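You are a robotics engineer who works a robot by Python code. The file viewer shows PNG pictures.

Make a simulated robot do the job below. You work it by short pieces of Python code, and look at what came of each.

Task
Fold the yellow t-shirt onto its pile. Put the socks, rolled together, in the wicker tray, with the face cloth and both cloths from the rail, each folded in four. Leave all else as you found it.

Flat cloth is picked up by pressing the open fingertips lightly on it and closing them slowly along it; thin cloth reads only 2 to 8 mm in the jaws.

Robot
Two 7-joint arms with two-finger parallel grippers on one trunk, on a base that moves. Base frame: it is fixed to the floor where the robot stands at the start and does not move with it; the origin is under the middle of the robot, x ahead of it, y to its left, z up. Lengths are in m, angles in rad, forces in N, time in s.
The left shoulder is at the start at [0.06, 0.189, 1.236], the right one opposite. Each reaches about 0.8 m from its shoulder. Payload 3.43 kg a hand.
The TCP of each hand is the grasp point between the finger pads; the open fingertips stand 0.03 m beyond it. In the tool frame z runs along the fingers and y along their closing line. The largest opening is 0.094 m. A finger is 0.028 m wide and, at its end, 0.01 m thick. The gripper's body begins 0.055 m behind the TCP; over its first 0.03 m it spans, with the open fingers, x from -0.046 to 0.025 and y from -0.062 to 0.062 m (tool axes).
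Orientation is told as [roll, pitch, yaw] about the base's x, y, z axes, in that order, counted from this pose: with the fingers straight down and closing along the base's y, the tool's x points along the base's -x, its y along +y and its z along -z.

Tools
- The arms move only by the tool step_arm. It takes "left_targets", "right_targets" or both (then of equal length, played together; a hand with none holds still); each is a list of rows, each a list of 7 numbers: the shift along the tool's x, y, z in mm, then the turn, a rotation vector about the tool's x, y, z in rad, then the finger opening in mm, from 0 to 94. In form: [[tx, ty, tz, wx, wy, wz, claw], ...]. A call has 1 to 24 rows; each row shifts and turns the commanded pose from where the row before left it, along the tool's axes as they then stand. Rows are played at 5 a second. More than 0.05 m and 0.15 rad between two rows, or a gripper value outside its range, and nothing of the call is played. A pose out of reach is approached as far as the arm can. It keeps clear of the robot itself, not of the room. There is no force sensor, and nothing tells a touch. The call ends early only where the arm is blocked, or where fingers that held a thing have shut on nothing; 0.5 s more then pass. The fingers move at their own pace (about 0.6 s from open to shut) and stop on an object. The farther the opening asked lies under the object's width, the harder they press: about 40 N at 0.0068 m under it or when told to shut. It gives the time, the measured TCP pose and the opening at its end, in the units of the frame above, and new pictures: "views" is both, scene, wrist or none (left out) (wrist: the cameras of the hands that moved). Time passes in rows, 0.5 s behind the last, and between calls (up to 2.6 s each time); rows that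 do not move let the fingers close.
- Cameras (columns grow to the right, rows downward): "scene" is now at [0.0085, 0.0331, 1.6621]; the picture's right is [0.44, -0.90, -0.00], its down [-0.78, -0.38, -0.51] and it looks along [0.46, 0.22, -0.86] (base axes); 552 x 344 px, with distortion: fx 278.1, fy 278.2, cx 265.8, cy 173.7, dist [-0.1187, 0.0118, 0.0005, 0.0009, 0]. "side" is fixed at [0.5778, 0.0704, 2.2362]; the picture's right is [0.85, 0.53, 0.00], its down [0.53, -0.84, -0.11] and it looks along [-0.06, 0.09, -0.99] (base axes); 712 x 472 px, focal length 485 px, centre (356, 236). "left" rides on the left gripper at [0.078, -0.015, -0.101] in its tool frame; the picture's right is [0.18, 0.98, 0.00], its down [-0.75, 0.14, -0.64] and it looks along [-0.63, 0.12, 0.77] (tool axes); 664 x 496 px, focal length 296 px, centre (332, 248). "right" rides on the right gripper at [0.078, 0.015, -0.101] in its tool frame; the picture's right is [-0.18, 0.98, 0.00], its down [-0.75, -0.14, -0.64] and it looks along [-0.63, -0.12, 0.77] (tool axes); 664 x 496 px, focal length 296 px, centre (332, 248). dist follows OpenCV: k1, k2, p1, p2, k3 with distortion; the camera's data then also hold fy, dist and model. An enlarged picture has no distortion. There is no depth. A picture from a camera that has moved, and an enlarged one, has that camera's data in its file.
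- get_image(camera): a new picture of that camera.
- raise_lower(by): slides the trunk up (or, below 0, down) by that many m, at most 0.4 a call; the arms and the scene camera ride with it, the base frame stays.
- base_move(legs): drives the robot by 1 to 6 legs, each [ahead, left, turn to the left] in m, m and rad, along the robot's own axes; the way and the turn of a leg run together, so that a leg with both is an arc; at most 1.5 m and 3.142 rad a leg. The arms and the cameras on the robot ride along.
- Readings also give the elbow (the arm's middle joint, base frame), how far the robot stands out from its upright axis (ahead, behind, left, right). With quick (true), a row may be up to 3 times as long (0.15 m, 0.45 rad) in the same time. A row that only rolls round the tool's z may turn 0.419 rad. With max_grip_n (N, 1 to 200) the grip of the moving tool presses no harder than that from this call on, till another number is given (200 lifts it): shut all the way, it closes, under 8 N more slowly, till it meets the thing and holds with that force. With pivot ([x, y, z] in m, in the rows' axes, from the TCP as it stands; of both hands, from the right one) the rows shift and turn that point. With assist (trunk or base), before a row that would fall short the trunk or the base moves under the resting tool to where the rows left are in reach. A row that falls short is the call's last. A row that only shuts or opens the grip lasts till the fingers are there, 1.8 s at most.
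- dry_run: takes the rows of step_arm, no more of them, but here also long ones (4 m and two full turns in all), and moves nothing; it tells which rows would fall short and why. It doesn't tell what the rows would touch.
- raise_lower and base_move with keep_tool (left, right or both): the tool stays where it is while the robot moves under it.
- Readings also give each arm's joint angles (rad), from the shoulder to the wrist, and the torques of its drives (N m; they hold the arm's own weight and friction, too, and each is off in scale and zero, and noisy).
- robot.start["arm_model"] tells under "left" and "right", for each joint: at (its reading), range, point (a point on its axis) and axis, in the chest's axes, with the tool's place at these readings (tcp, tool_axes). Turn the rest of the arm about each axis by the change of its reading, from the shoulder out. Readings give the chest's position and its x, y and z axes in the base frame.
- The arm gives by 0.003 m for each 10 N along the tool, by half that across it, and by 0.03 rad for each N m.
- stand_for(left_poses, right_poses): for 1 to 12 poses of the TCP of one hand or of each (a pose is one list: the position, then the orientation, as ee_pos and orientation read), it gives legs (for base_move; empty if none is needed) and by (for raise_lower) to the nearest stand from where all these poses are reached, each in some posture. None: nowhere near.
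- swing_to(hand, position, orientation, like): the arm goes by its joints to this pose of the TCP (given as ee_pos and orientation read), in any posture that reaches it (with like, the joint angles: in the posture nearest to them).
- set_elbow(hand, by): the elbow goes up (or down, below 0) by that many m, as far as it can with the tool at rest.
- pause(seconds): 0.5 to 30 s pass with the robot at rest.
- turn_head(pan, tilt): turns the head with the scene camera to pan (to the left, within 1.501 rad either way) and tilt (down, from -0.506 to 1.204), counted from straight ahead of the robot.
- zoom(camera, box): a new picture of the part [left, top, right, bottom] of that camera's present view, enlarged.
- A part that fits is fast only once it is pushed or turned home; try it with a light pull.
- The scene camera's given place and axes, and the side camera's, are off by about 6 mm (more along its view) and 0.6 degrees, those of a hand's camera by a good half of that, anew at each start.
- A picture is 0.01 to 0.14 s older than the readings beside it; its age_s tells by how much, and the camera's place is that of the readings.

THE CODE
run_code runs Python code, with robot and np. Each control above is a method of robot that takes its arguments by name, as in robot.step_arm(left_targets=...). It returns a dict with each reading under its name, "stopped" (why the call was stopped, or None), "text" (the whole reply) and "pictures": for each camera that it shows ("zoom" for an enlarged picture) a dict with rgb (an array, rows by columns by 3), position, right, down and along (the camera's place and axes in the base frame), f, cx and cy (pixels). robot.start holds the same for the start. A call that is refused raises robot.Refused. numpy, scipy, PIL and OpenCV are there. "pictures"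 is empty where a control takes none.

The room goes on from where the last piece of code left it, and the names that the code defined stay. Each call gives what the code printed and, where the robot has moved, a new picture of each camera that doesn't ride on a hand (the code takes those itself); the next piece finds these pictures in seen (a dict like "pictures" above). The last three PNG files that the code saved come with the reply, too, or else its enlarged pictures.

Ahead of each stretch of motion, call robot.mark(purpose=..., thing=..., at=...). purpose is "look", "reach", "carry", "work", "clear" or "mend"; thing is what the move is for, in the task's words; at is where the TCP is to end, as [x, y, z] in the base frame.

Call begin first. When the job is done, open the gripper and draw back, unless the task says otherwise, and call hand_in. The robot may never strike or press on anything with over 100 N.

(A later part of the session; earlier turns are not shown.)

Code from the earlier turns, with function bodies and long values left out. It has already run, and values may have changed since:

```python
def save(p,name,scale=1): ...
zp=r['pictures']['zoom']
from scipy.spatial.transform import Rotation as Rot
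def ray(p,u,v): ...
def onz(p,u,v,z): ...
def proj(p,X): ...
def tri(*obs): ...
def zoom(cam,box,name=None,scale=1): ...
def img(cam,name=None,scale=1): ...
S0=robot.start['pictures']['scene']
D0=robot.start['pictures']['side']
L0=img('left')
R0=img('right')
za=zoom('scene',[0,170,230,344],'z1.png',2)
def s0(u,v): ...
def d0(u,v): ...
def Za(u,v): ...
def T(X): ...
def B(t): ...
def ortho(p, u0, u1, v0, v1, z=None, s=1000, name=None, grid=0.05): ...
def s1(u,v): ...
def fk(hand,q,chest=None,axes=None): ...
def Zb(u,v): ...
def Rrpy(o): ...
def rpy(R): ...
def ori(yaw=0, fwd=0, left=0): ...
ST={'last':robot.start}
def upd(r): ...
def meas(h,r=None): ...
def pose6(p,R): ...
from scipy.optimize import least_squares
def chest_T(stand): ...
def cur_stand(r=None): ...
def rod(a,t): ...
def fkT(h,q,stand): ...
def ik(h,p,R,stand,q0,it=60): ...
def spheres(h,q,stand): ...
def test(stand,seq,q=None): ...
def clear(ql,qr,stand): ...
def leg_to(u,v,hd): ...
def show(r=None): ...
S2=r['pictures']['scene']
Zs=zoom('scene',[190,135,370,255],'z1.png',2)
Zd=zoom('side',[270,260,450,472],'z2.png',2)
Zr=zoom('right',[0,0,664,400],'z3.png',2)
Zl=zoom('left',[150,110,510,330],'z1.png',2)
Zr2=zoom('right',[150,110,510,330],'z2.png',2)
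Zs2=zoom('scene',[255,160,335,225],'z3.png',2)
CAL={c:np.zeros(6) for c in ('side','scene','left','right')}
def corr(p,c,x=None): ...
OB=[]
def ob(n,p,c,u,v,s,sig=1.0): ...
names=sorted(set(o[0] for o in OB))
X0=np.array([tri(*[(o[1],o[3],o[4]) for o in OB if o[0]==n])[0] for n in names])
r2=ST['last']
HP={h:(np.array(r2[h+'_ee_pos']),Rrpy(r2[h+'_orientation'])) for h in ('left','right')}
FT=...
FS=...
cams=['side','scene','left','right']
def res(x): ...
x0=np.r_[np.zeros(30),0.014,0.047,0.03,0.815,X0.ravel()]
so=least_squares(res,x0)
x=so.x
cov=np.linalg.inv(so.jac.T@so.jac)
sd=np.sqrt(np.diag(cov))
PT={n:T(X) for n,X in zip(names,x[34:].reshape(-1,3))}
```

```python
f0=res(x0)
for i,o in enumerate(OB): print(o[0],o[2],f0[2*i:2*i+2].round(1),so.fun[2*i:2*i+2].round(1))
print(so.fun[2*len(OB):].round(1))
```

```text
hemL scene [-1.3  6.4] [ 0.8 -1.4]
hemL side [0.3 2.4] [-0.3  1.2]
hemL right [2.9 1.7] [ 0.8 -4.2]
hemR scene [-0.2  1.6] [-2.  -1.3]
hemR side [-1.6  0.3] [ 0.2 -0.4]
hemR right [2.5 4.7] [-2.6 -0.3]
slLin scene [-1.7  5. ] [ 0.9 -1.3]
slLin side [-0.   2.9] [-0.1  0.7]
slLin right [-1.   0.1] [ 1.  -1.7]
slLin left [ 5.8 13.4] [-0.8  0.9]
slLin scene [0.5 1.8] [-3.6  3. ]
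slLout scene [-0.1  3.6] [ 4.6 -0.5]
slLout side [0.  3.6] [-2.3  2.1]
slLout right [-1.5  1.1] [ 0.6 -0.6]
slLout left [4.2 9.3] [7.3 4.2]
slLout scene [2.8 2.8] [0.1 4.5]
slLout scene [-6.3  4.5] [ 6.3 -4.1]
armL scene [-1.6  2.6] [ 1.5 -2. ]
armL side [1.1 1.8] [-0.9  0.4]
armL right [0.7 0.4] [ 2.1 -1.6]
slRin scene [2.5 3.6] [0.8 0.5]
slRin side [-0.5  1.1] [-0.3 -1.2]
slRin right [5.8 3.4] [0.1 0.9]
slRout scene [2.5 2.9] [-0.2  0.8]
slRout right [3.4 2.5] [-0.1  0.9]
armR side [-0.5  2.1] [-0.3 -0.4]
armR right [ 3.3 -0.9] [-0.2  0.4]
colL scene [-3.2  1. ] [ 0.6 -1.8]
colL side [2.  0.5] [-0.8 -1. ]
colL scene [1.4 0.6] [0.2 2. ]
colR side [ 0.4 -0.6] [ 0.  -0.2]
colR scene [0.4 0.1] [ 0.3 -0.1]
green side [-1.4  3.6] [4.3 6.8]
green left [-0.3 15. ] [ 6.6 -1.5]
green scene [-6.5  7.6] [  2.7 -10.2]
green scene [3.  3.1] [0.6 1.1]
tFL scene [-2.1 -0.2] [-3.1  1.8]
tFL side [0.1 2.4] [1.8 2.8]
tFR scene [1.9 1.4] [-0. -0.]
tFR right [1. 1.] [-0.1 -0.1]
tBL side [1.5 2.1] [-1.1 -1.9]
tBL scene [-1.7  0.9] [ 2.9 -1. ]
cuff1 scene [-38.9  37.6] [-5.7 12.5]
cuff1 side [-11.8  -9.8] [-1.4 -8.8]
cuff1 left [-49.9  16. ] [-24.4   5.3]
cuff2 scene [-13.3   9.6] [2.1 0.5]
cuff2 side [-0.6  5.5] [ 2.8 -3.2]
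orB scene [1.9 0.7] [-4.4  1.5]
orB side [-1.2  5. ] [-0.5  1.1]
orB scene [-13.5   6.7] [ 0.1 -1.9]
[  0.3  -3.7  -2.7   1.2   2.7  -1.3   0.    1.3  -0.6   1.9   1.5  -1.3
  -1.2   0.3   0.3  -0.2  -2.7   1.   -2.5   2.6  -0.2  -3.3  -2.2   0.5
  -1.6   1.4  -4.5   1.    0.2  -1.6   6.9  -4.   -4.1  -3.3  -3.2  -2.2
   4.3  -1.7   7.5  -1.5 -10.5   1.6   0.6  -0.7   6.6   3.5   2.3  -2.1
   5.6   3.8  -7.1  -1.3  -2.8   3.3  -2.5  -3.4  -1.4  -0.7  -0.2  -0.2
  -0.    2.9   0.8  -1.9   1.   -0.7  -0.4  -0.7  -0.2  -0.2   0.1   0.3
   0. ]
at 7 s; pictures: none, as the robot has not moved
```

```python
OB=[o for o in OB if not (o[0]=='cuff1' and o[2]=='left')]
so=least_squares(res,x0,loss='soft_l1',f_scale=1.5); x=so.x
print(so.cost,len(so.fun),np.abs(so.fun).max())
cov=np.linalg.inv(so.jac.T@so.jac); sd=np.sqrt(np.diag(cov))
for i,k in enumerate(cams): print(k,x[6*i:6*i+6],sd[6*i:6*i+6]); CAL[k]=x[6*i:6*i+6].copy()
print('off',x[24:30],'g',x[30:33],'zt',x[33],sd[33])
PT={n:T(X) for n,X in zip(names,x[34:].reshape(-1,3))}
for n in names: print(n,PT[n])
print([(o[0],o[2],so.fun[2*i:2*i+2].round(1)) for i,o in enumerate(OB) if abs(so.fun[2*i:2*i+2]).max()>1.5])
print(so.fun[2*len(OB):].round(1))
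```

```text
26.133002512000708 171 2.5615967299668365
side [-0.0011  0.0039  0.003  -0.0003 -0.0027  0.0069] [0.0038 0.0043 0.0041 0.003  0.0029 0.0028]
scene [-0.0014  0.0053 -0.0179 -0.006   0.0027 -0.0003] [0.0027 0.0035 0.0027 0.0033 0.0027 0.0022]
left [ 0.0038  0.0003  0.0024 -0.0029  0.0027 -0.0012] [0.0008 0.0008 0.0022 0.0044 0.0044 0.003 ]
right [ 0.003   0.0002  0.0007  0.0031  0.0008 -0.0019] [0.0005 0.0008 0.0022 0.0038 0.0027 0.0024]
off [ 0.0037  0.0018  0.0022 -0.0025 -0.0025 -0.0014] g [0.0139 0.0486 0.0299] zt 0.802808954990822 0.0029683257383569324
armL [ 0.6451 -0.3088  0.8056]
armR [ 0.6425 -0.61    0.806 ]
colL [ 0.8138 -0.4099  0.8058]
colR [ 0.8127 -0.5103  0.8057]
cuff1 [0.7285 0.2602 0.8059]
cuff2 [0.7226 0.3147 0.8061]
green [ 0.5484 -0.1266  0.8055]
hemL [ 0.4157 -0.3083  0.8058]
hemR [ 0.415  -0.6071  0.8056]
orB [ 0.6971 -0.0323  1.0627]
slLin [ 0.6317 -0.2728  0.8059]
slLout [ 0.7118 -0.2224  0.8058]
slRin [ 0.63   -0.6456  0.806 ]
slRout [ 0.709  -0.6957  0.8057]
tBL [0.8637 0.5614 0.8029]
tFL [0.3882 0.5612 0.8028]
tFR [ 0.3795 -0.9451  0.8029]
[('slLin', 'scene', array([-1.6,  0.3])), ('slLout', 'scene', array([0.8, 1.7])), ('orB', 'side', array([-0.3,  1.6]))]
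[-0.5 -0.5  0.3 -0.3  0.4  0.2 -0.   0.2  0.2  0.5  0.2 -0.2  0.1 -0.7
 -0.1  0.5  0.1 -0.   0.3  0.4 -0.4 -0.7  0.9  0.2 -0.3  1.   0.4 -0.
 -0.3  0.9 -0.4  1.3 -2.6 -0.7  0.3 -0.   1.7  0.1  0.6 -0.6  0.6 -0.3
  1.4  0.1  0.2  0.7  0.2 -0.4  1.5  0.7  0.9 -1.  -1.  -0.6 -0.1  0.8
 -0.2 -0.2  0.1 -0.  -0.1  0.1  0.3 -0.3 -0.  -0.2  0.1 -0.   0.2 -0.1
  0.1 -0.   0.1]
at 7 s; pictures: none, as the robot has not moved
```

```python
ZT=0.803
def C(p,c): return corr(p,c)
def img(cam,name=None,scale=1):
    p=robot.get_image(camera=cam)['pictures'][cam]
    if name: save(p,name,scale)
    return corr(p,cam)
def zoom(cam,box,name=None,scale=1):
    p=robot.zoom(camera=cam,box=[int(b) for b in box])['pictures']['zoom']
    if name: save(p,name,scale)
    return corr(p,cam)
def triT(*o): X,e=tri(*o); return T(X).round(4),e
zpc=C(zp,'scene'); Zrc=C(Zr,'right')
Zp=zoom('right',[0,120,200,310],'z1.png',1.5)
print('white sail tip',triT((zpc,379/1.5,310/1.5),(Zrc,122/2,439/2)))
print('hull left',triT((zpc,421/1.5,354/1.5),(Zrc,86/2,362/2)))
print('collar R tip',triT((zpc,279/1.5,202/1.5),(Zrc,181/2,586/2)))
a=ortho(zpc,0.4,0.72,-0.97,-0.66,z=0.835,s=2000,name='o1.png'); b=ortho(Zrc,0.4,0.72,-0.97,-0.66,z=0.835,s=2000,name='o2.png')
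```

```text
white sail tip (array([ 0.5431, -0.8327,  0.8266]), [0.0002, 0.0002])
hull left (array([ 0.4954, -0.8089,  0.8318]), [0.0003, 0.0003])
collar R tip (array([ 0.6577, -0.8815,  0.8297]), [0.001, 0.001])
at 7 s; pictures: z1.png, o1.png, o2.png
```

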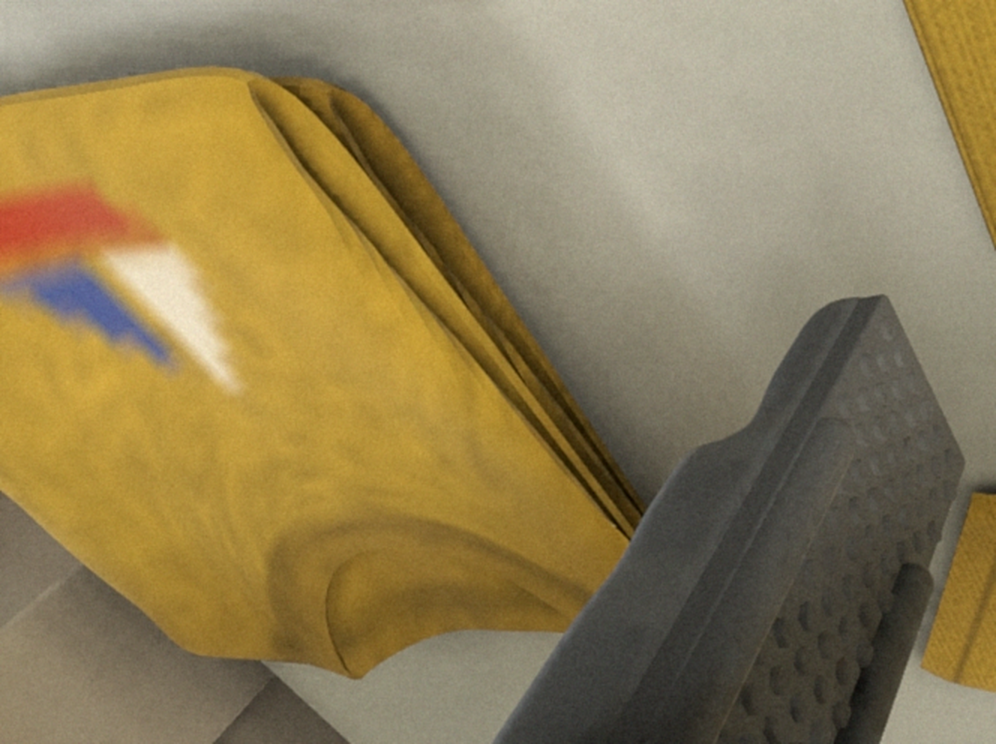

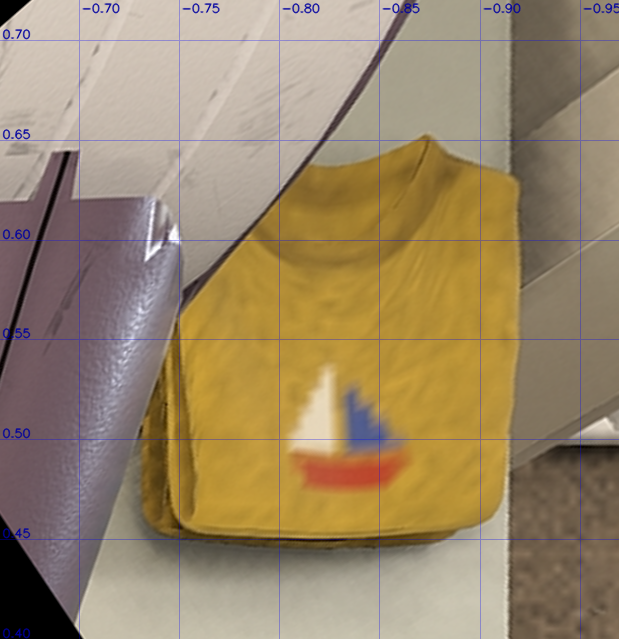

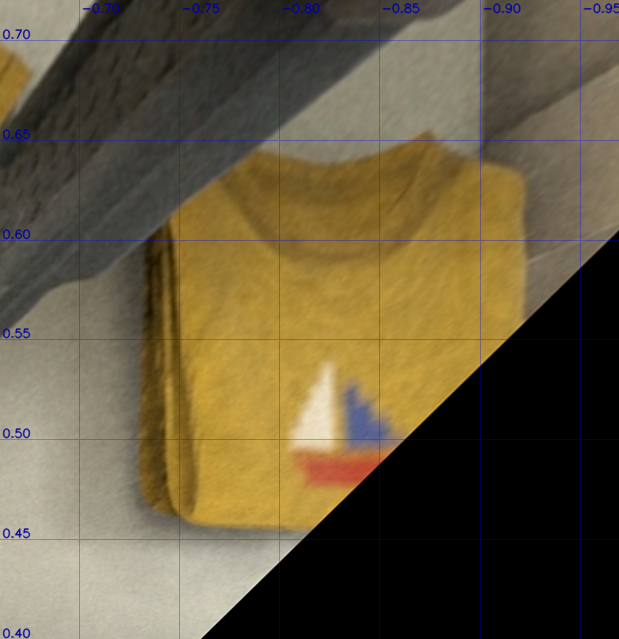

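```python
from scipy.interpolate import PchipInterpolator, CubicSpline
from scipy.spatial.transform import RotationSpline, Slerp
CMD={}; GR={'left':94,'right':94}
def sync(*hs):
    for h in hs or ('left','right'): CMD[h]=meas(h)
sync()
def dense(h,wps,start=None,lin=False):
    # wps: list of (n_rows,pos,R,grip); None keeps the former value
    p,R=start or CMD[h]; g=GR[h]; ts=[0]; Ps=[np.array(p,float)]; Rs=[R]; Gs=[g]
    for n,pp,RR,gg in wps:
        ts.append(ts[-1]+n); Ps.append(Ps[-1] if pp is None else np.array(pp,float)); Rs.append(Rs[-1] if RR is None else RR); Gs.append(Gs[-1] if gg is None else gg)
    t=np.arange(1,ts[-1]+1); Ps=np.array(Ps)
    P=np.stack([np.interp(t,ts,Ps[:,i]) for i in range(3)],1) if (lin or len(ts)==2) else PchipInterpolator(ts,Ps)(t)
    RR=Slerp(ts,Rot.from_matrix(np.array(Rs)))(t).as_matrix(); G=np.interp(t,ts,Gs)
    return [(P[i],RR[i],float(G[i])) for i in range(len(t))]
def rows(h,D,start=None):
    p,R=start or CMD[h]; out=[]
    for pp,RR,g in D:
        out.append([float(a) for a in np.r_[R.T@(pp-p)*1000,Rot.from_matrix(R.T@RR).as_rotvec(),g]]); p,R=pp,RR
    return out
def lim(rw):
    a=np.array(rw); return round(float(np.linalg.norm(a[:,:3],axis=1).max()),1),round(float(np.linalg.norm(a[:,3:6],axis=1).max()),3)
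def check(L=None,R=None,every=1,stand=None):
    st=stand or cur_stand(); q={h:np.array(ST['last'][h+'_joint angles']) for h in ('left','right')}; n=len(L or R); m={}; emax=0
    for i in range(n):
        for h,D in (('left',L),('right',R)):
            if D: q[h],e=ik(h,D[i][0],D[i][1],st,q[h]); emax=max(emax,e)
        for k,v in clear(q['left'],q['right'],st).items(): m[k]=min(m.get(k,(9,0)),(v,i))
    print('model: err',round(emax,4),m,q['left'].round(2),q['right'].round(2))
def dry(L=None,R=None):
    kw={}
    for h,D in (('left',L),('right',R)):
        if D: kw[h+'_targets']=rows(h,D); print(h,len(D),lim(kw[h+'_targets']),end='; ')
    try: print(robot.dry_run(**kw)['text'])
    except robot.Refused as e: print('refused',e)
    check(L,R)
PIC={}
def go(L=None,R=None,views='wrist',quiet=False,**k):
    n=len(L or R)
    for s in range(0,n,24):
        kw={}
        for h,D in (('left',L),('right',R)):
            if D: kw[h+'_targets']=rows(h,D[s:s+24])
        r=upd(robot.step_arm(views=views,**kw,**k))
        for h,D in (('left',L),('right',R)):
            if D: d=D[s:s+24][-1]; CMD[h]=(d[0],d[1]); GR[h]=d[2]
        if r['stopped']:
            print('STOPPED',r['stopped']); print(r['text']); sync(); break
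    for c,p in r['pictures'].items(): PIC[c]=corr(p,c)
    if not quiet:
        for h,D in (('left',L),('right',R)):
            if D:
                p,Rm=meas(h); print(h,'at',p.round(4),'err mm',((p-CMD[h][0])*1000).round(1),'rot',Rot.from_matrix(Rm@CMD[h][1].T).as_rotvec().round(3),'grip',r[h+'_grip_width'],'q',r[h+'_joint angles'],'tau',r[h+'_joint torques'])
        print('t',r['clock'],'chest z',r['chest position'][2])
    return r
def mark(p,t,at): robot.mark(purpose=p,thing=t,at=[float(a) for a in B(at)])
def tip(p,R): # TCP for a wished fingertip middle p
    return np.array(p,float)-0.03*R[:,2]
e=PT['slLout']-PT['slLin']; e/=np.linalg.norm(e); nrm=np.array([e[1],-e[0],0]); print(e,nrm,np.degrees(np.arctan2(e[1],e[0])))
cs=(PT['slLout']+PT['slLin'])/2+0.008*nrm+0.008*e; print(cs)
yawS=np.degrees(np.arctan2(e[1],e[0]))
for yl in (yawS-90,yawS+90):
  for tl in (0,10):
    L=dense('left',[(12,[cs[0],cs[1],0.88],ori(yl),40),(2,[cs[0],cs[1],0.835],None,None)])
    R=dense('right',[(12,[0.45,-0.316,0.88],ori(-90,0,tl),40),(2,[0.45,-0.316,0.835],None,None)])
    print(yl,tl); dry(L,R)
```

```text
[ 0.8462  0.5328 -0.001 ] [ 0.5328 -0.8462  0.    ] 32.1963651525253
[ 0.6828 -0.2501  0.8058]
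-57.8036348474747 0
left 14 (28.5, 0.085); right 14 (29.5, 0.132); every row is in reach
model: err 0.0002 {'arms': (0.002, 13), 'rail': (0.085, 7), 'wall': (0.111, 11), 'frame': (0.395, 0)} [ 0.01  1.24  0.39  0.91  0.    0.6  -1.03] [-0.9   1.09  0.39  1.39  0.    0.27  2.48]
-57.8036348474747 10
left 14 (28.5, 0.085); right 14 (29.5, 0.132); every row is in reach
model: err 0.0002 {'arms': (0.022, 10), 'rail': (0.085, 7), 'wall': (0.111, 11), 'frame': (0.393, 0)} [ 0.01  1.24  0.39  0.91  0.    0.6  -1.03] [-0.84  0.96  0.62  1.35  0.93  0.14  1.51]
122.1963651525253 0
left 14 (28.5, 0.177); right 14 (29.5, 0.132); every row is in reach
model: err 0.0 {'arms': (0.002, 13), 'rail': (0.085, 7), 'wall': (0.097, 11), 'frame': (0.395, 0)} [0.01 1.25 0.38 0.91 0.   0.6  2.11] [-0.9   1.09  0.39  1.39  0.    0.27  2.48]
122.1963651525253 10
left 14 (28.5, 0.177); right 14 (29.5, 0.132); every row is in reach
model: err 0.0001 {'arms': (0.022, 10), 'rail': (0.085, 7), 'wall': (0.097, 11), 'frame': (0.393, 0)} [0.01 1.25 0.38 0.91 0.   0.6  2.11] [-0.84  0.96  0.62  1.35  0.93  0.14  1.51]
at 7 s; pictures: scene, side
```

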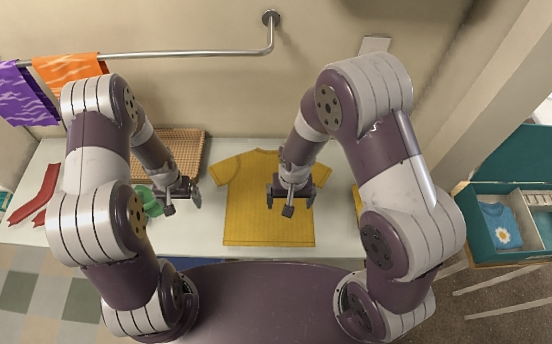

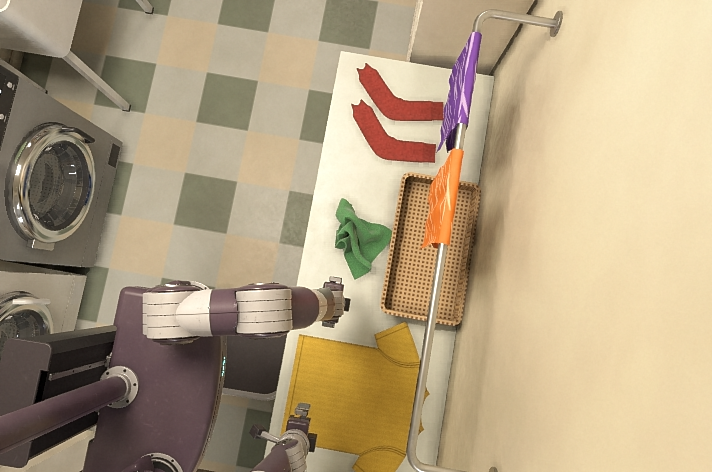

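```python
mark('reach','yellow t-shirt',[cs[0],cs[1],0.835])
RLs=ori(yawS-90); RRs=ori(-90,0,8)
L=dense('left',[(9,[0.665,-0.243,0.92],ori(-48),50),(4,[cs[0],cs[1],0.852],RLs,40)])
R=dense('right',[(9,[0.452,-0.34,0.915],ori(-72,0,6),50),(4,[0.445,-0.320,0.854],RRs,40)])
dry(L,R)
r=go(L,R)
save(PIC['left'],'l.png',1.5); save(PIC['right'],'r.png',1.5)
for h in ('left','right'):
    p=PIC[h]; print(h,{n:(proj(p,B(PT[n]))[0]*1.5).round(0) for n in ('slLin','slLout','armL','hemL')})
```

```text
left 13 (28.0, 0.094); right 13 (29.0, 0.141); every row is in reach
model: err 0.0 {'arms': (0.019, 12), 'rail': (0.082, 8), 'wall': (0.111, 12), 'frame': (0.393, 0)} [ 0.01  1.19  0.4   0.95  0.    0.61 -1.03] [-0.86  0.94  0.51  1.48  0.73  0.14  1.72]
left at [ 0.6814 -0.2512  0.8531] err mm [-1.4 -1.1  1.1] rot [-0.001  0.002 -0.001] grip 0.04 q [0.007, 1.164, 0.41, 0.972, 0.0, 0.595, -1.028] tau [0.23, -17.03, -9.01, -3.72, -0.02, 0.08, -0.02]
right at [ 0.4443 -0.3197  0.8548] err mm [-0.7  0.3  0.8] rot [0.002 0.002 0.002] grip 0.04 q [-0.86, 0.923, 0.529, 1.482, 0.742, 0.134, 1.71] tau [0.05, -13.37, -7.07, -1.65, -0.01, 0.04, 0.04]
t 10.3 chest z 1.2358
left {'slLin': array([336., 227.]), 'slLout': array([601., 274.]), 'armL': array([320., 315.]), 'hemL': array([-938., -487.])}
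right {'slLin': array([1133.,   24.]), 'slLout': array([1750., -391.]), 'armL': array([1118.,  157.]), 'hemL': array([416., 276.])}
at 10 s; pictures: scene, side, l.png, r.png
```

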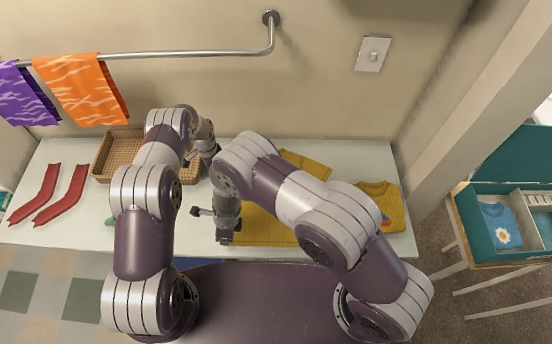

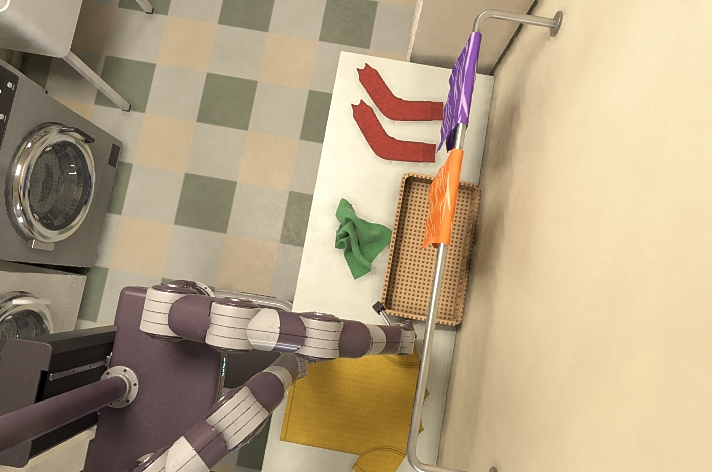

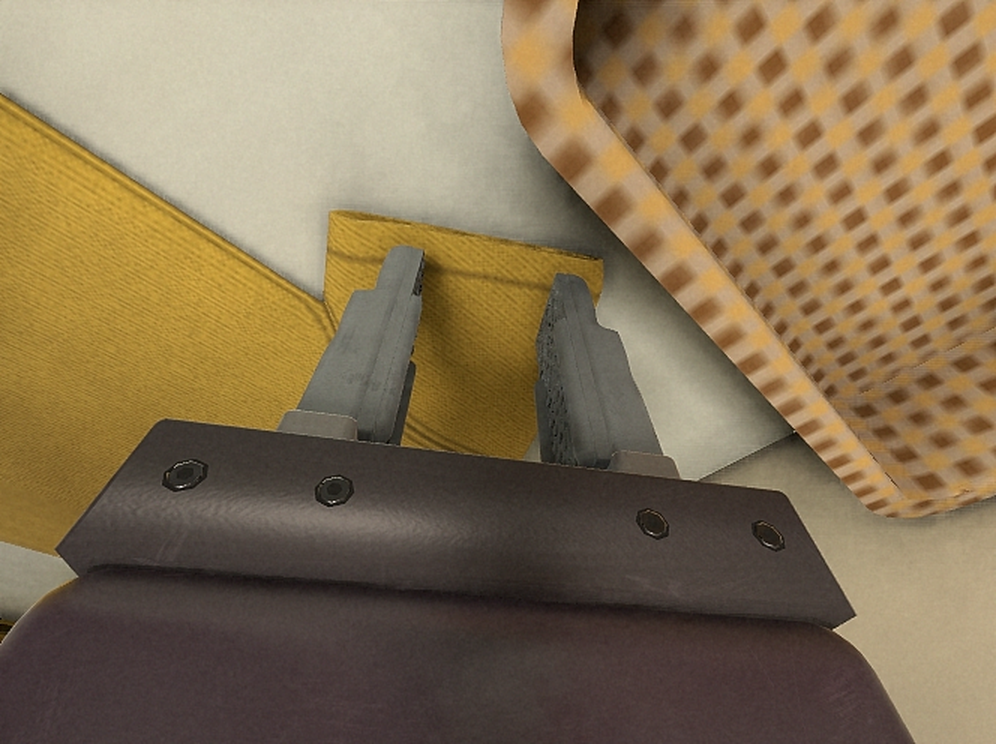

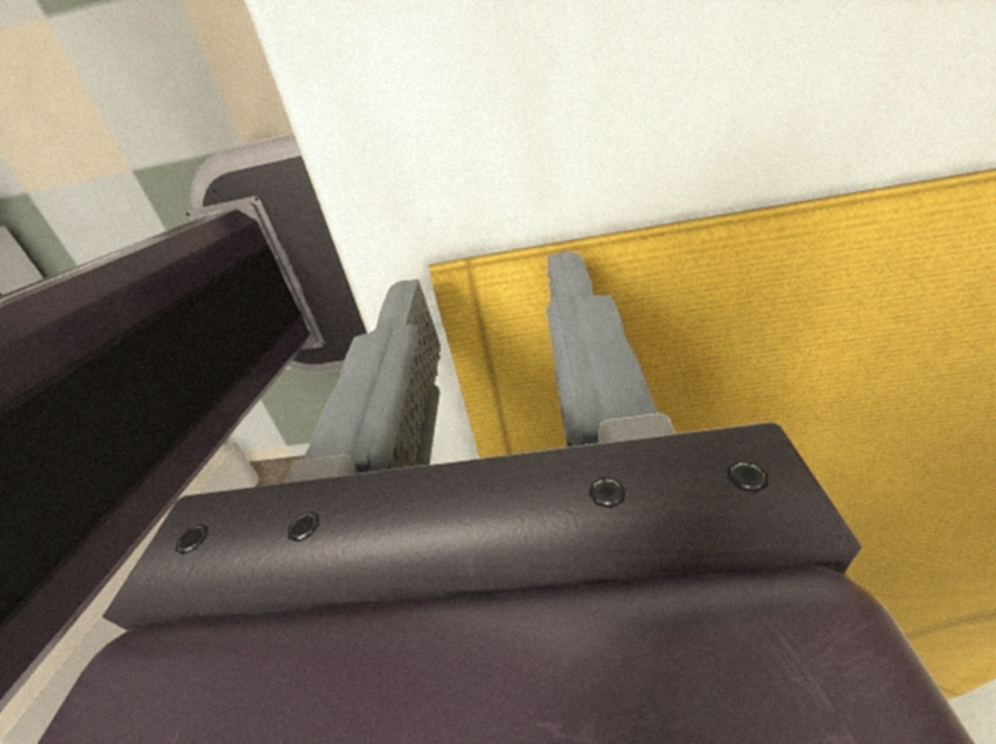

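```python
Lp,Rp=PIC['left'],PIC['right']; Zlc=C(Zl,'left'); R0c=C(R0,'right')
print('slLin',triT((Lp,329/1.5,212/1.5),(Zlc,294/2,548/2)),T(onz(Lp,329/1.5,212/1.5,0.806)))
print('slLout',triT((Lp,603/1.5,260/1.5),(Zlc,450/2,762/2)),T(onz(Lp,603/1.5,260/1.5,0.806)))
print('hemL',triT((Rp,430/1.5,265/1.5),(R0c,302,243)),T(onz(Rp,430/1.5,265/1.5,0.806)))
zoom('left',[180,100,440,300],'z1.png',1.5); zoom('right',[230,120,450,290],'z2.png',1.5); p=zoom('scene',[330,160,430,245],'z3.png',1.5)
Zpile=p
```

```text
slLin (array([ 0.6276, -0.2723,  0.8026]), [0.0007, 0.0007]) [ 0.6276 -0.2697  0.806 ]
slLout (array([ 0.7115, -0.2217,  0.8   ]), [0.002, 0.002]) [ 0.7079 -0.2185  0.806 ]
hemL (array([ 0.4209, -0.3078,  0.803 ]), [0.0017, 0.0017]) [ 0.4222 -0.3052  0.806 ]
at 10 s; pictures: z1.png, z2.png, z3.png
```

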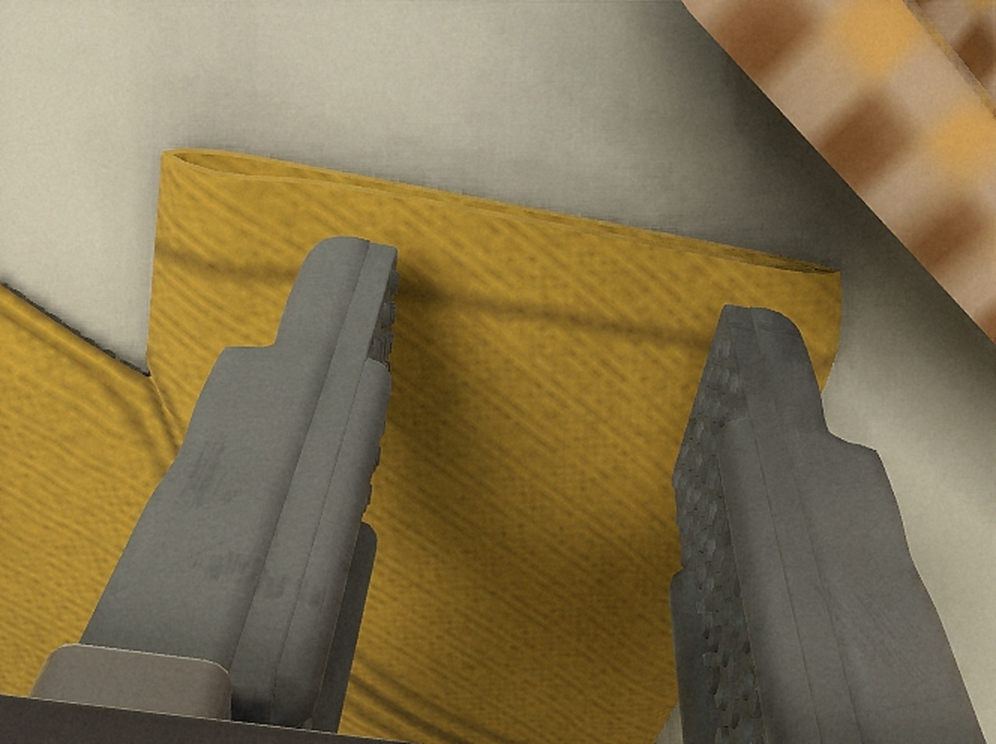

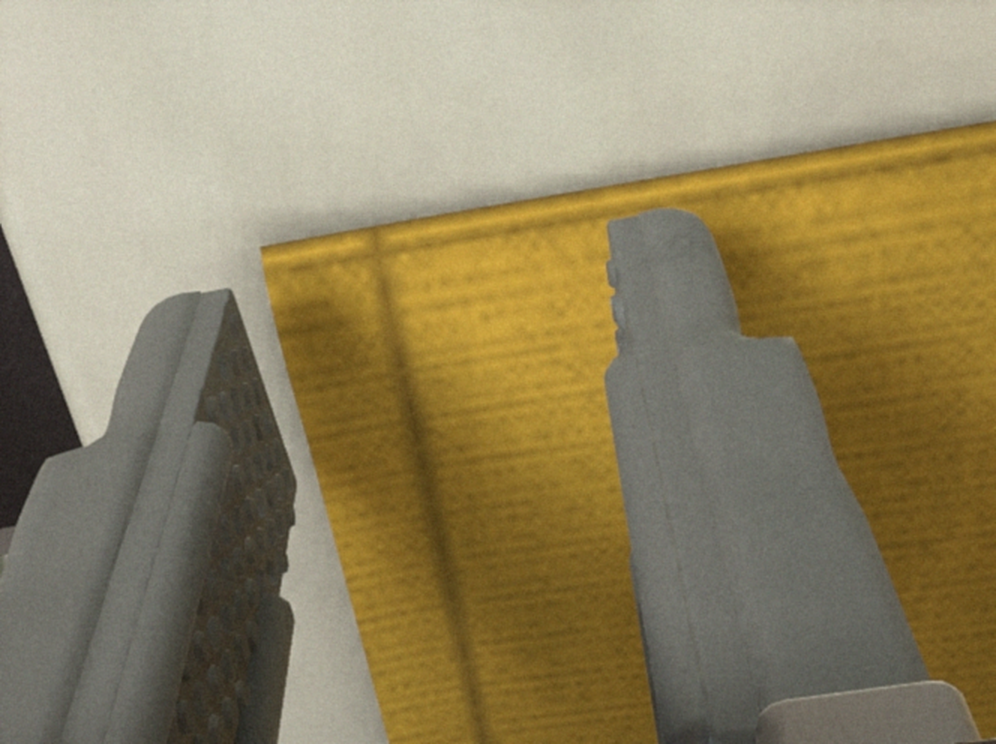

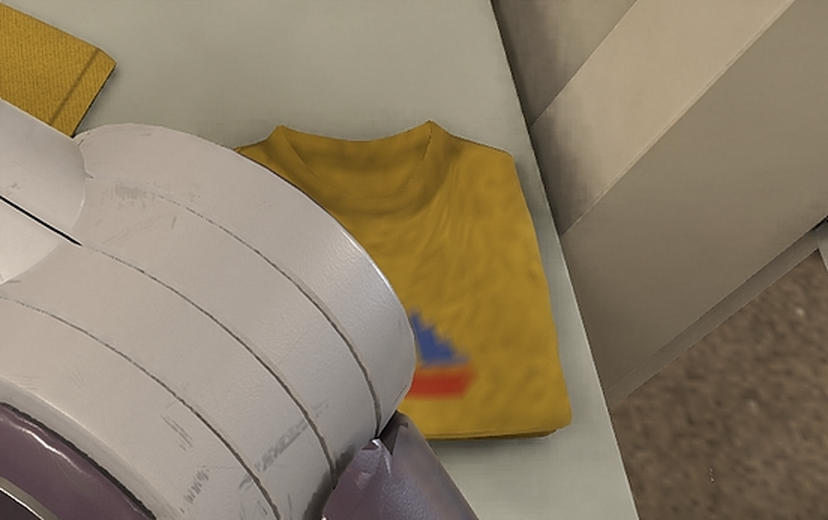

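```python
L=dense('left',[(2,[cs[0]-0.001,cs[1]+0.002,0.838],None,None),(2,[cs[0]-0.001,cs[1]+0.002,0.832],None,None)])
R=dense('right',[(2,[0.452,-0.319,0.840],None,None),(2,[0.452,-0.319,0.8335],None,None)])
r=go(L,R)
zoom('left',[180,100,440,300],'z1.png',1.2); zoom('right',[230,120,450,290],'z2.png',1.2);
```

```text
left at [ 0.6816 -0.2488  0.8327] err mm [-0.2 -0.7  0.7] rot [-0.001  0.002 -0.001] grip 0.04 q [0.012, 1.232, 0.398, 0.923, 0.0, 0.588, -1.033] tau [-0.25, -18.16, -8.58, -3.34, 0.02, -0.12, 0.04]
right at [ 0.4514 -0.3192  0.8339] err mm [-0.6 -0.2  0.4] rot [ 0.     0.002 -0.001] grip 0.04 q [-0.848, 0.997, 0.525, 1.412, 0.744, 0.136, 1.696] tau [-0.75, -14.14, -6.67, -1.76, 0.08, -0.07, -0.02]
t 11.5 chest z 1.2359
at 12 s; pictures: scene, side, z1.png, z2.png
```

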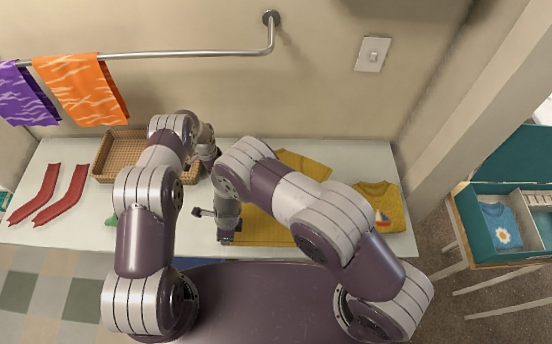

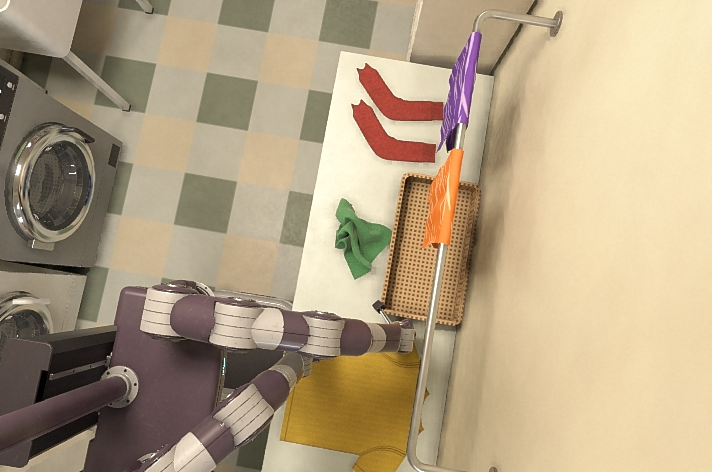

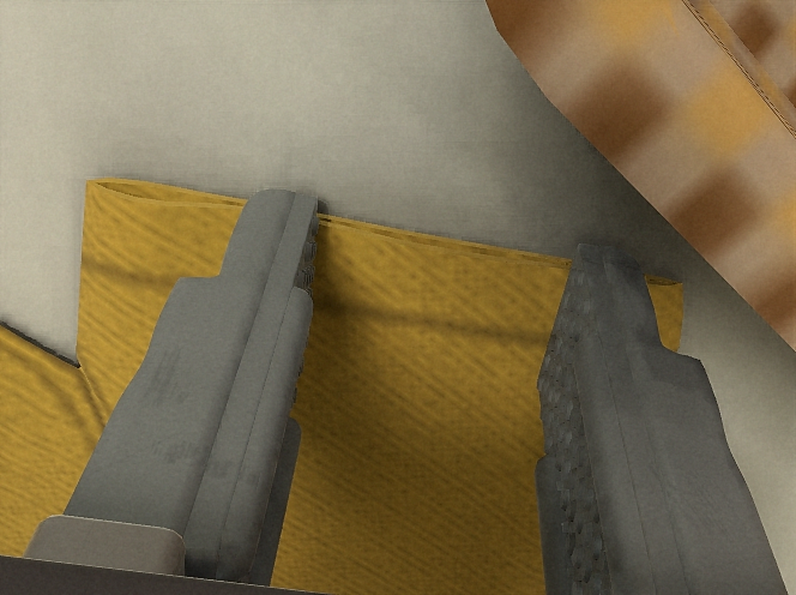

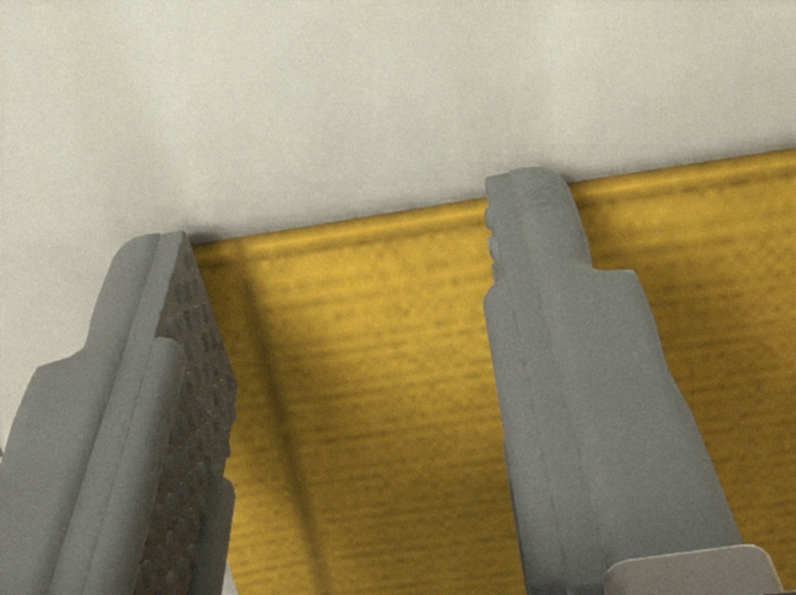

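```python
def dz(h,d,n=1,g=None): return dense(h,[(n,CMD[h][0]+np.array([0,0,d]),None,g)])
r=go(dz('left',-0.004),dz('right',-0.004))
zoom('left',[180,100,440,300],'z1.png',1.2); zoom('right',[230,120,450,290],'z2.png',1.2);
```

```text
left at [ 0.6818 -0.2488  0.8306] err mm [-0.  -0.7  2.6] rot [-0.001  0.002 -0.001] grip 0.04 q [0.012, 1.243, 0.394, 0.915, 0.0, 0.588, -1.033] tau [-0.63, -15.25, -7.86, -3.29, 0.05, -0.02, 0.07]
right at [ 0.4512 -0.3192  0.833 ] err mm [-0.8 -0.2  3.5] rot [0.002 0.    0.001] grip 0.04 q [-0.848, 1.002, 0.527, 1.407, 0.745, 0.134, 1.695] tau [-0.51, -11.02, -5.51, -0.74, -0.04, 0.1, 0.07]
t 12.1 chest z 1.2361
at 12 s; pictures: scene, side, z1.png, z2.png
```

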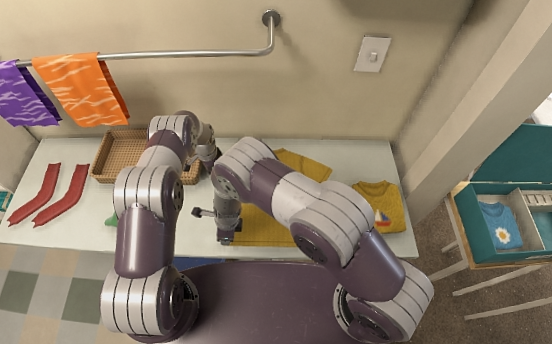

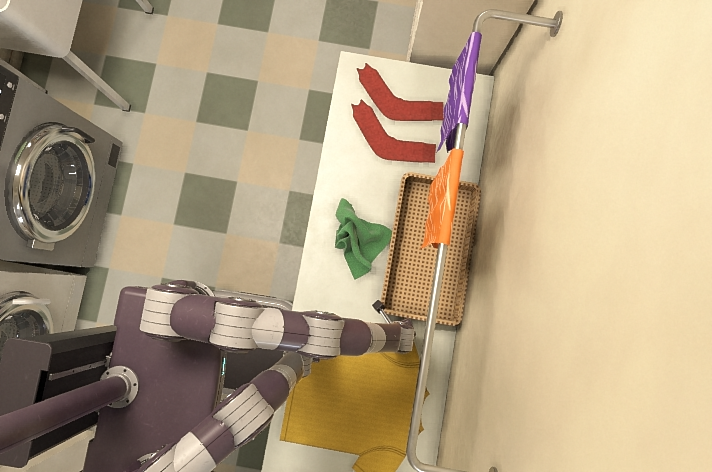

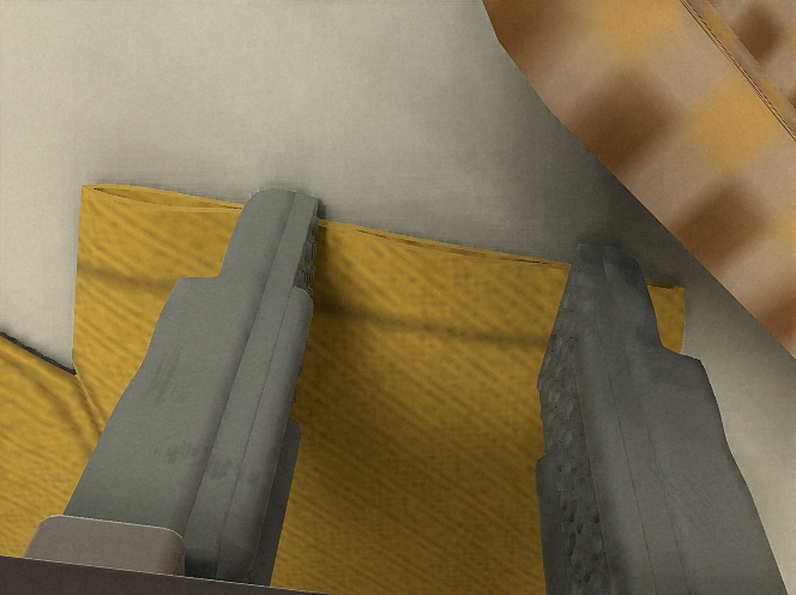

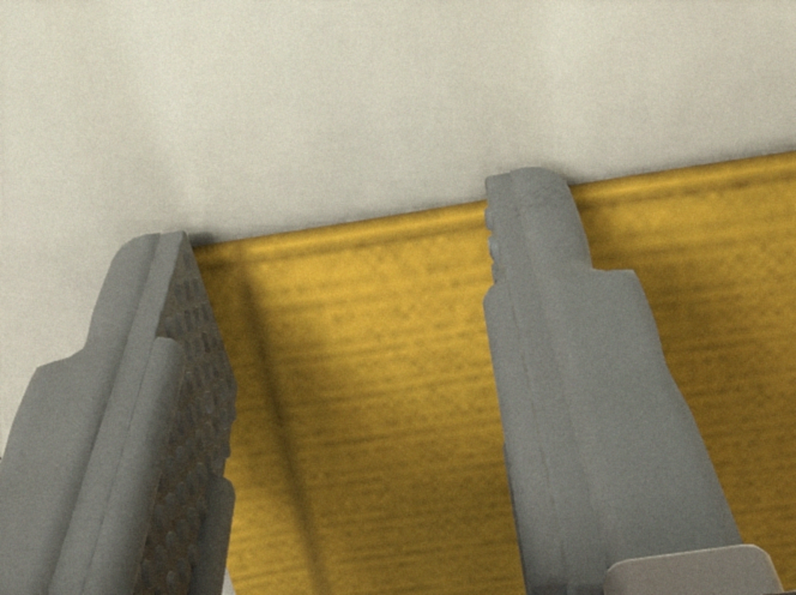

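```python
ZT=0.800
mark('work','yellow t-shirt',[0.683,-0.49,0.845])
L=dense('left',[(6,None,None,0),(1,None,None,0)])
R=dense('right',[(6,CMD['right'][0]+[0.015,0,0.0005],None,0),(1,None,None,0)],lin=True)
r=go(L,R)
zoom('left',[140,80,480,330],'z1.png',1.2); zoom('right',[190,90,530,340],'z2.png',1.2);
```

```text
left at [ 0.6813 -0.2487  0.8307] err mm [-0.5 -0.6  2.7] rot [-0.004  0.002 -0.002] grip 0.0036 q [0.014, 1.241, 0.396, 0.916, 0.005, 0.588, -1.042] tau [-0.74, -15.12, -7.81, -3.16, -0.04, -0.24, 0.03]
right at [ 0.4659 -0.3191  0.8331] err mm [-1.1 -0.1  3.1] rot [ 0.003 -0.003  0.005] grip 0.0032 q [-0.819, 1.044, 0.459, 1.414, 0.686, 0.148, 1.723] tau [-0.02, -12.05, -5.53, -1.59, 0.06, -0.24, -0.01]
t 13.5 chest z 1.2359
at 14 s; pictures: scene, side, z1.png, z2.png
```

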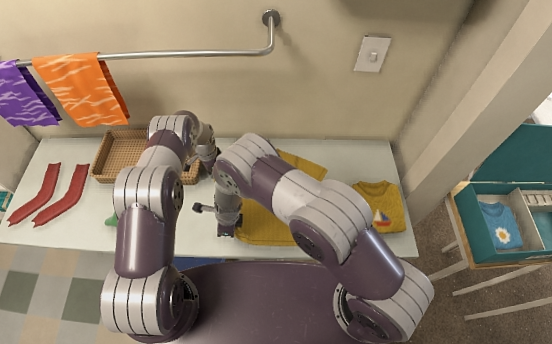

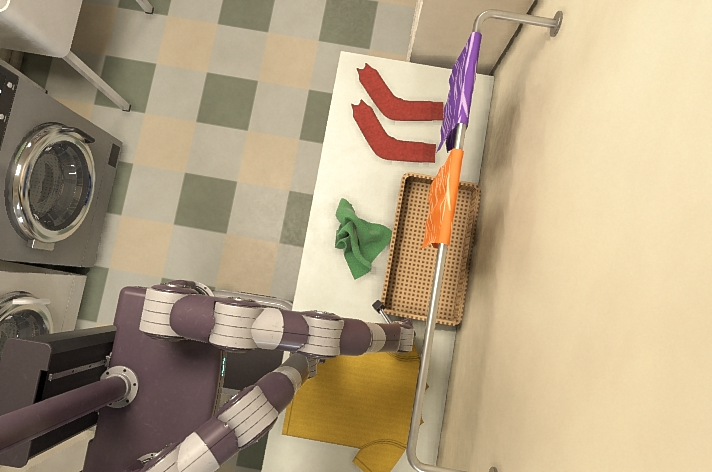

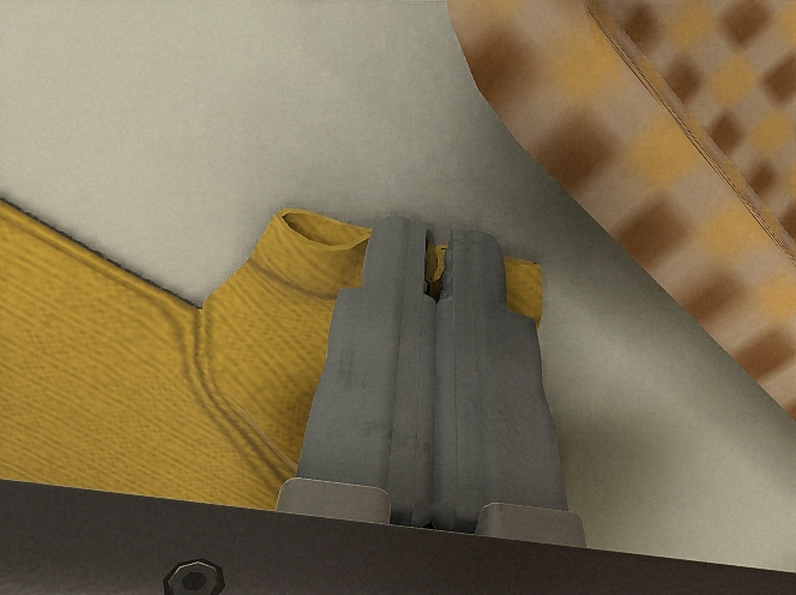

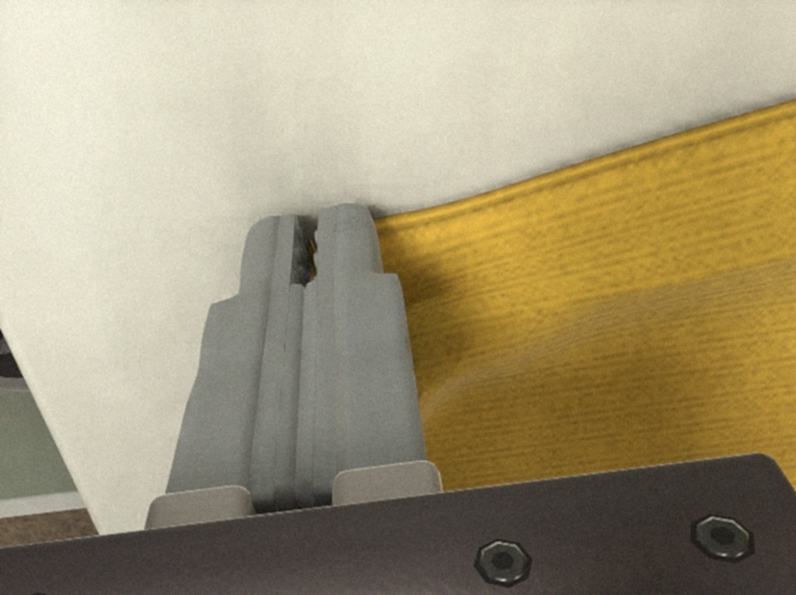

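```python
def top(u0,u1,v0,v1,name,cam='side',z=None,s=1600,grid=0.05):
    z=ZT+0.004 if z is None else z
    p=img(cam); px=proj(p,np.array([B([a,b,z]) for a in (u0,u1) for b in (v0,v1)])); H,W=p['rgb'].shape[:2]
    box=[max(0,px[:,0].min()),max(0,px[:,1].min()),min(W,px[:,0].max()),min(H,px[:,1].max())]
    q=zoom(cam,box); ortho(q,u0,u1,v0,v1,z=z,s=s,name=name,grid=grid); return q
top(0.37,0.87,-0.75,-0.18,'o1.png'); top(0.37,0.87,-0.75,-0.18,'o2.png',cam='scene');
```

```text
at 15 s; pictures: o1.png, o2.png
```

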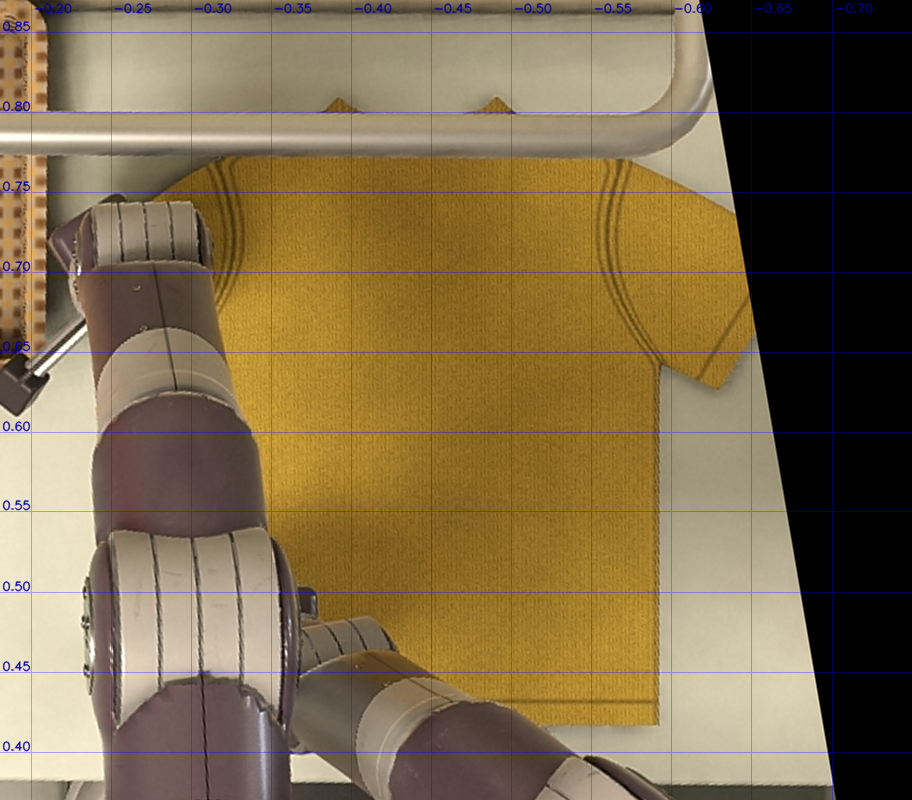

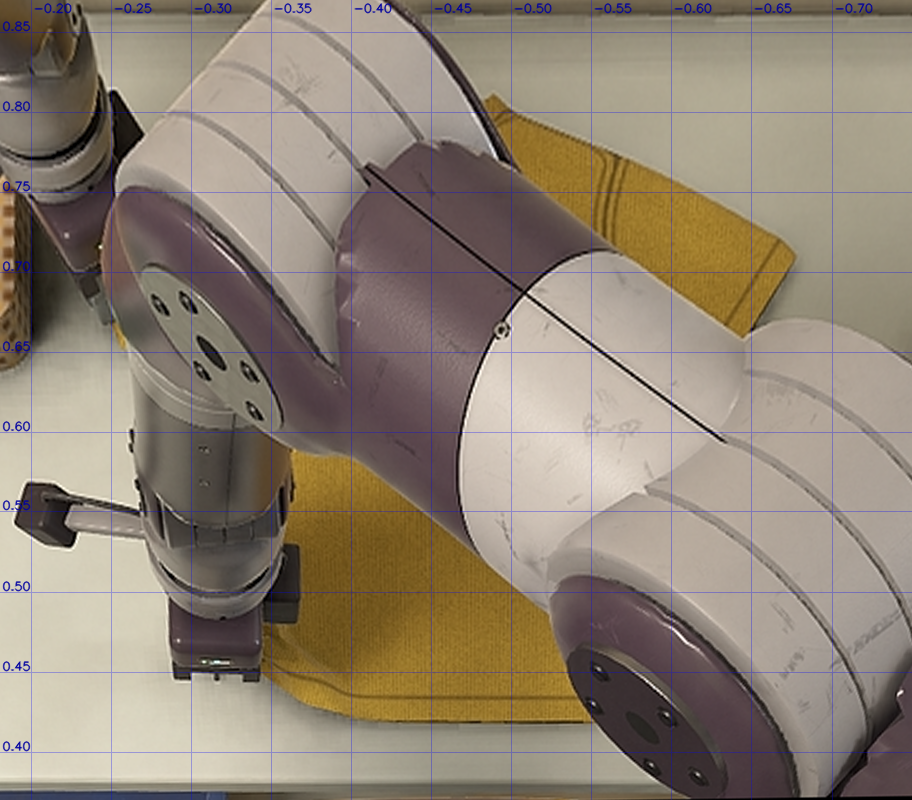

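```python
CIN=np.array([-0.014,0,0.03])
def corner(h,loc=CIN): p,R=meas(h); return p+R@loc
def arc(h,end,Rend,height,n,loc=CIN,g=None,ease=True,rexp=1.0):
    c0=corner(h,loc); R0_=CMD[h][1]; end=np.array(end,float); sl=Slerp([0,1],Rot.from_matrix([R0_,Rend])); D=[]
    for i in range(1,n+1):
        t=i/n; a=np.pi*t; s=(1-np.cos(a))/2
        c=c0+(end-c0)*s+np.array([0,0,height*np.sin(a)]); Rr=sl(t**rexp).as_matrix()
        D.append((c-Rr@loc,Rr,GR[h] if g is None else g))
    return D
print(corner('left'),corner('right'))
L=arc('left',[0.685,-0.450,0.816],ori(-120,8,14),0.078,14)
R=arc('right',[0.464,-0.390,0.813],ori(-90,0,55),0.028,14)
dry(L,R)
```

```text
[ 0.6887 -0.2607  0.8007] [ 0.466  -0.3287  0.8014]
left 14 (21.9, 0.08); right 14 (10.3, 0.059); every row is in reach
model: err 0.0002 {'arms': (0.028, 0), 'rail': (0.082, 5), 'wall': (0.108, 3), 'frame': (0.345, 13)} [-0.48  1.38  0.27  0.75 -0.41  0.77 -1.33] [-0.22  0.72  1.62  0.64  1.69  0.93  0.2 ]
at 15 s; pictures: scene, side
```

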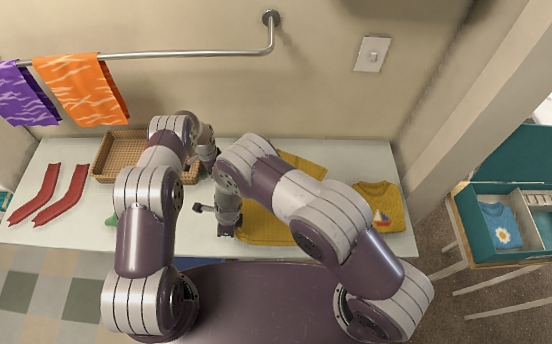

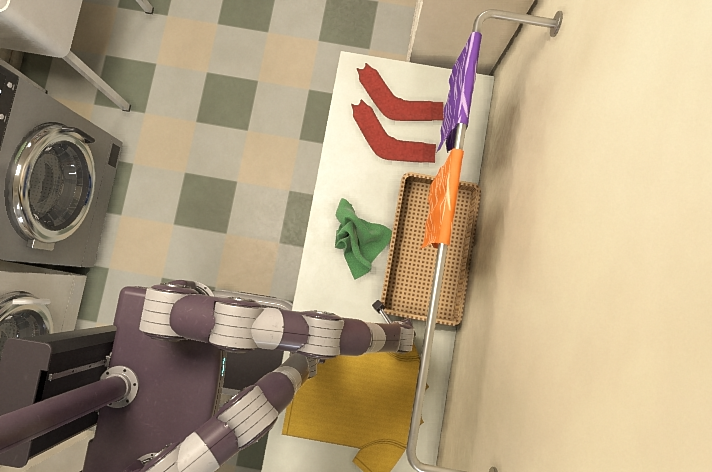

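```python
R=arc('right',[0.464,-0.390,0.813],ori(-90,0,50),0.028,14)
r=go(L,R)
save(PIC['left'],'l.png',1.2); save(PIC['right'],'r.png',1.2); top(0.37,0.87,-0.75,-0.18,'o1.png');
```

```text
left at [ 0.6861 -0.4466  0.8501] err mm [-1.5 -1.   1.4] rot [ 0.002 -0.005 -0.001] grip 0.0035 q [-0.483, 1.356, 0.244, 0.826, -0.428, 0.744, -1.302] tau [-0.27, -19.14, -9.58, -4.1, -0.27, -0.02, -0.04]
right at [ 0.4632 -0.4047  0.8439] err mm [-0.8 -0.7  0.9] rot [ 0.001 -0.001 -0.   ] grip 0.0031 q [-0.278, 0.632, 1.592, 0.77, 1.735, 0.84, 0.188] tau [-0.53, -9.14, -4.53, -1.42, 0.06, 0.98, 0.04]
t 19.3 chest z 1.2343
at 19 s; pictures: scene, side, l.png, r.png, o1.png
```

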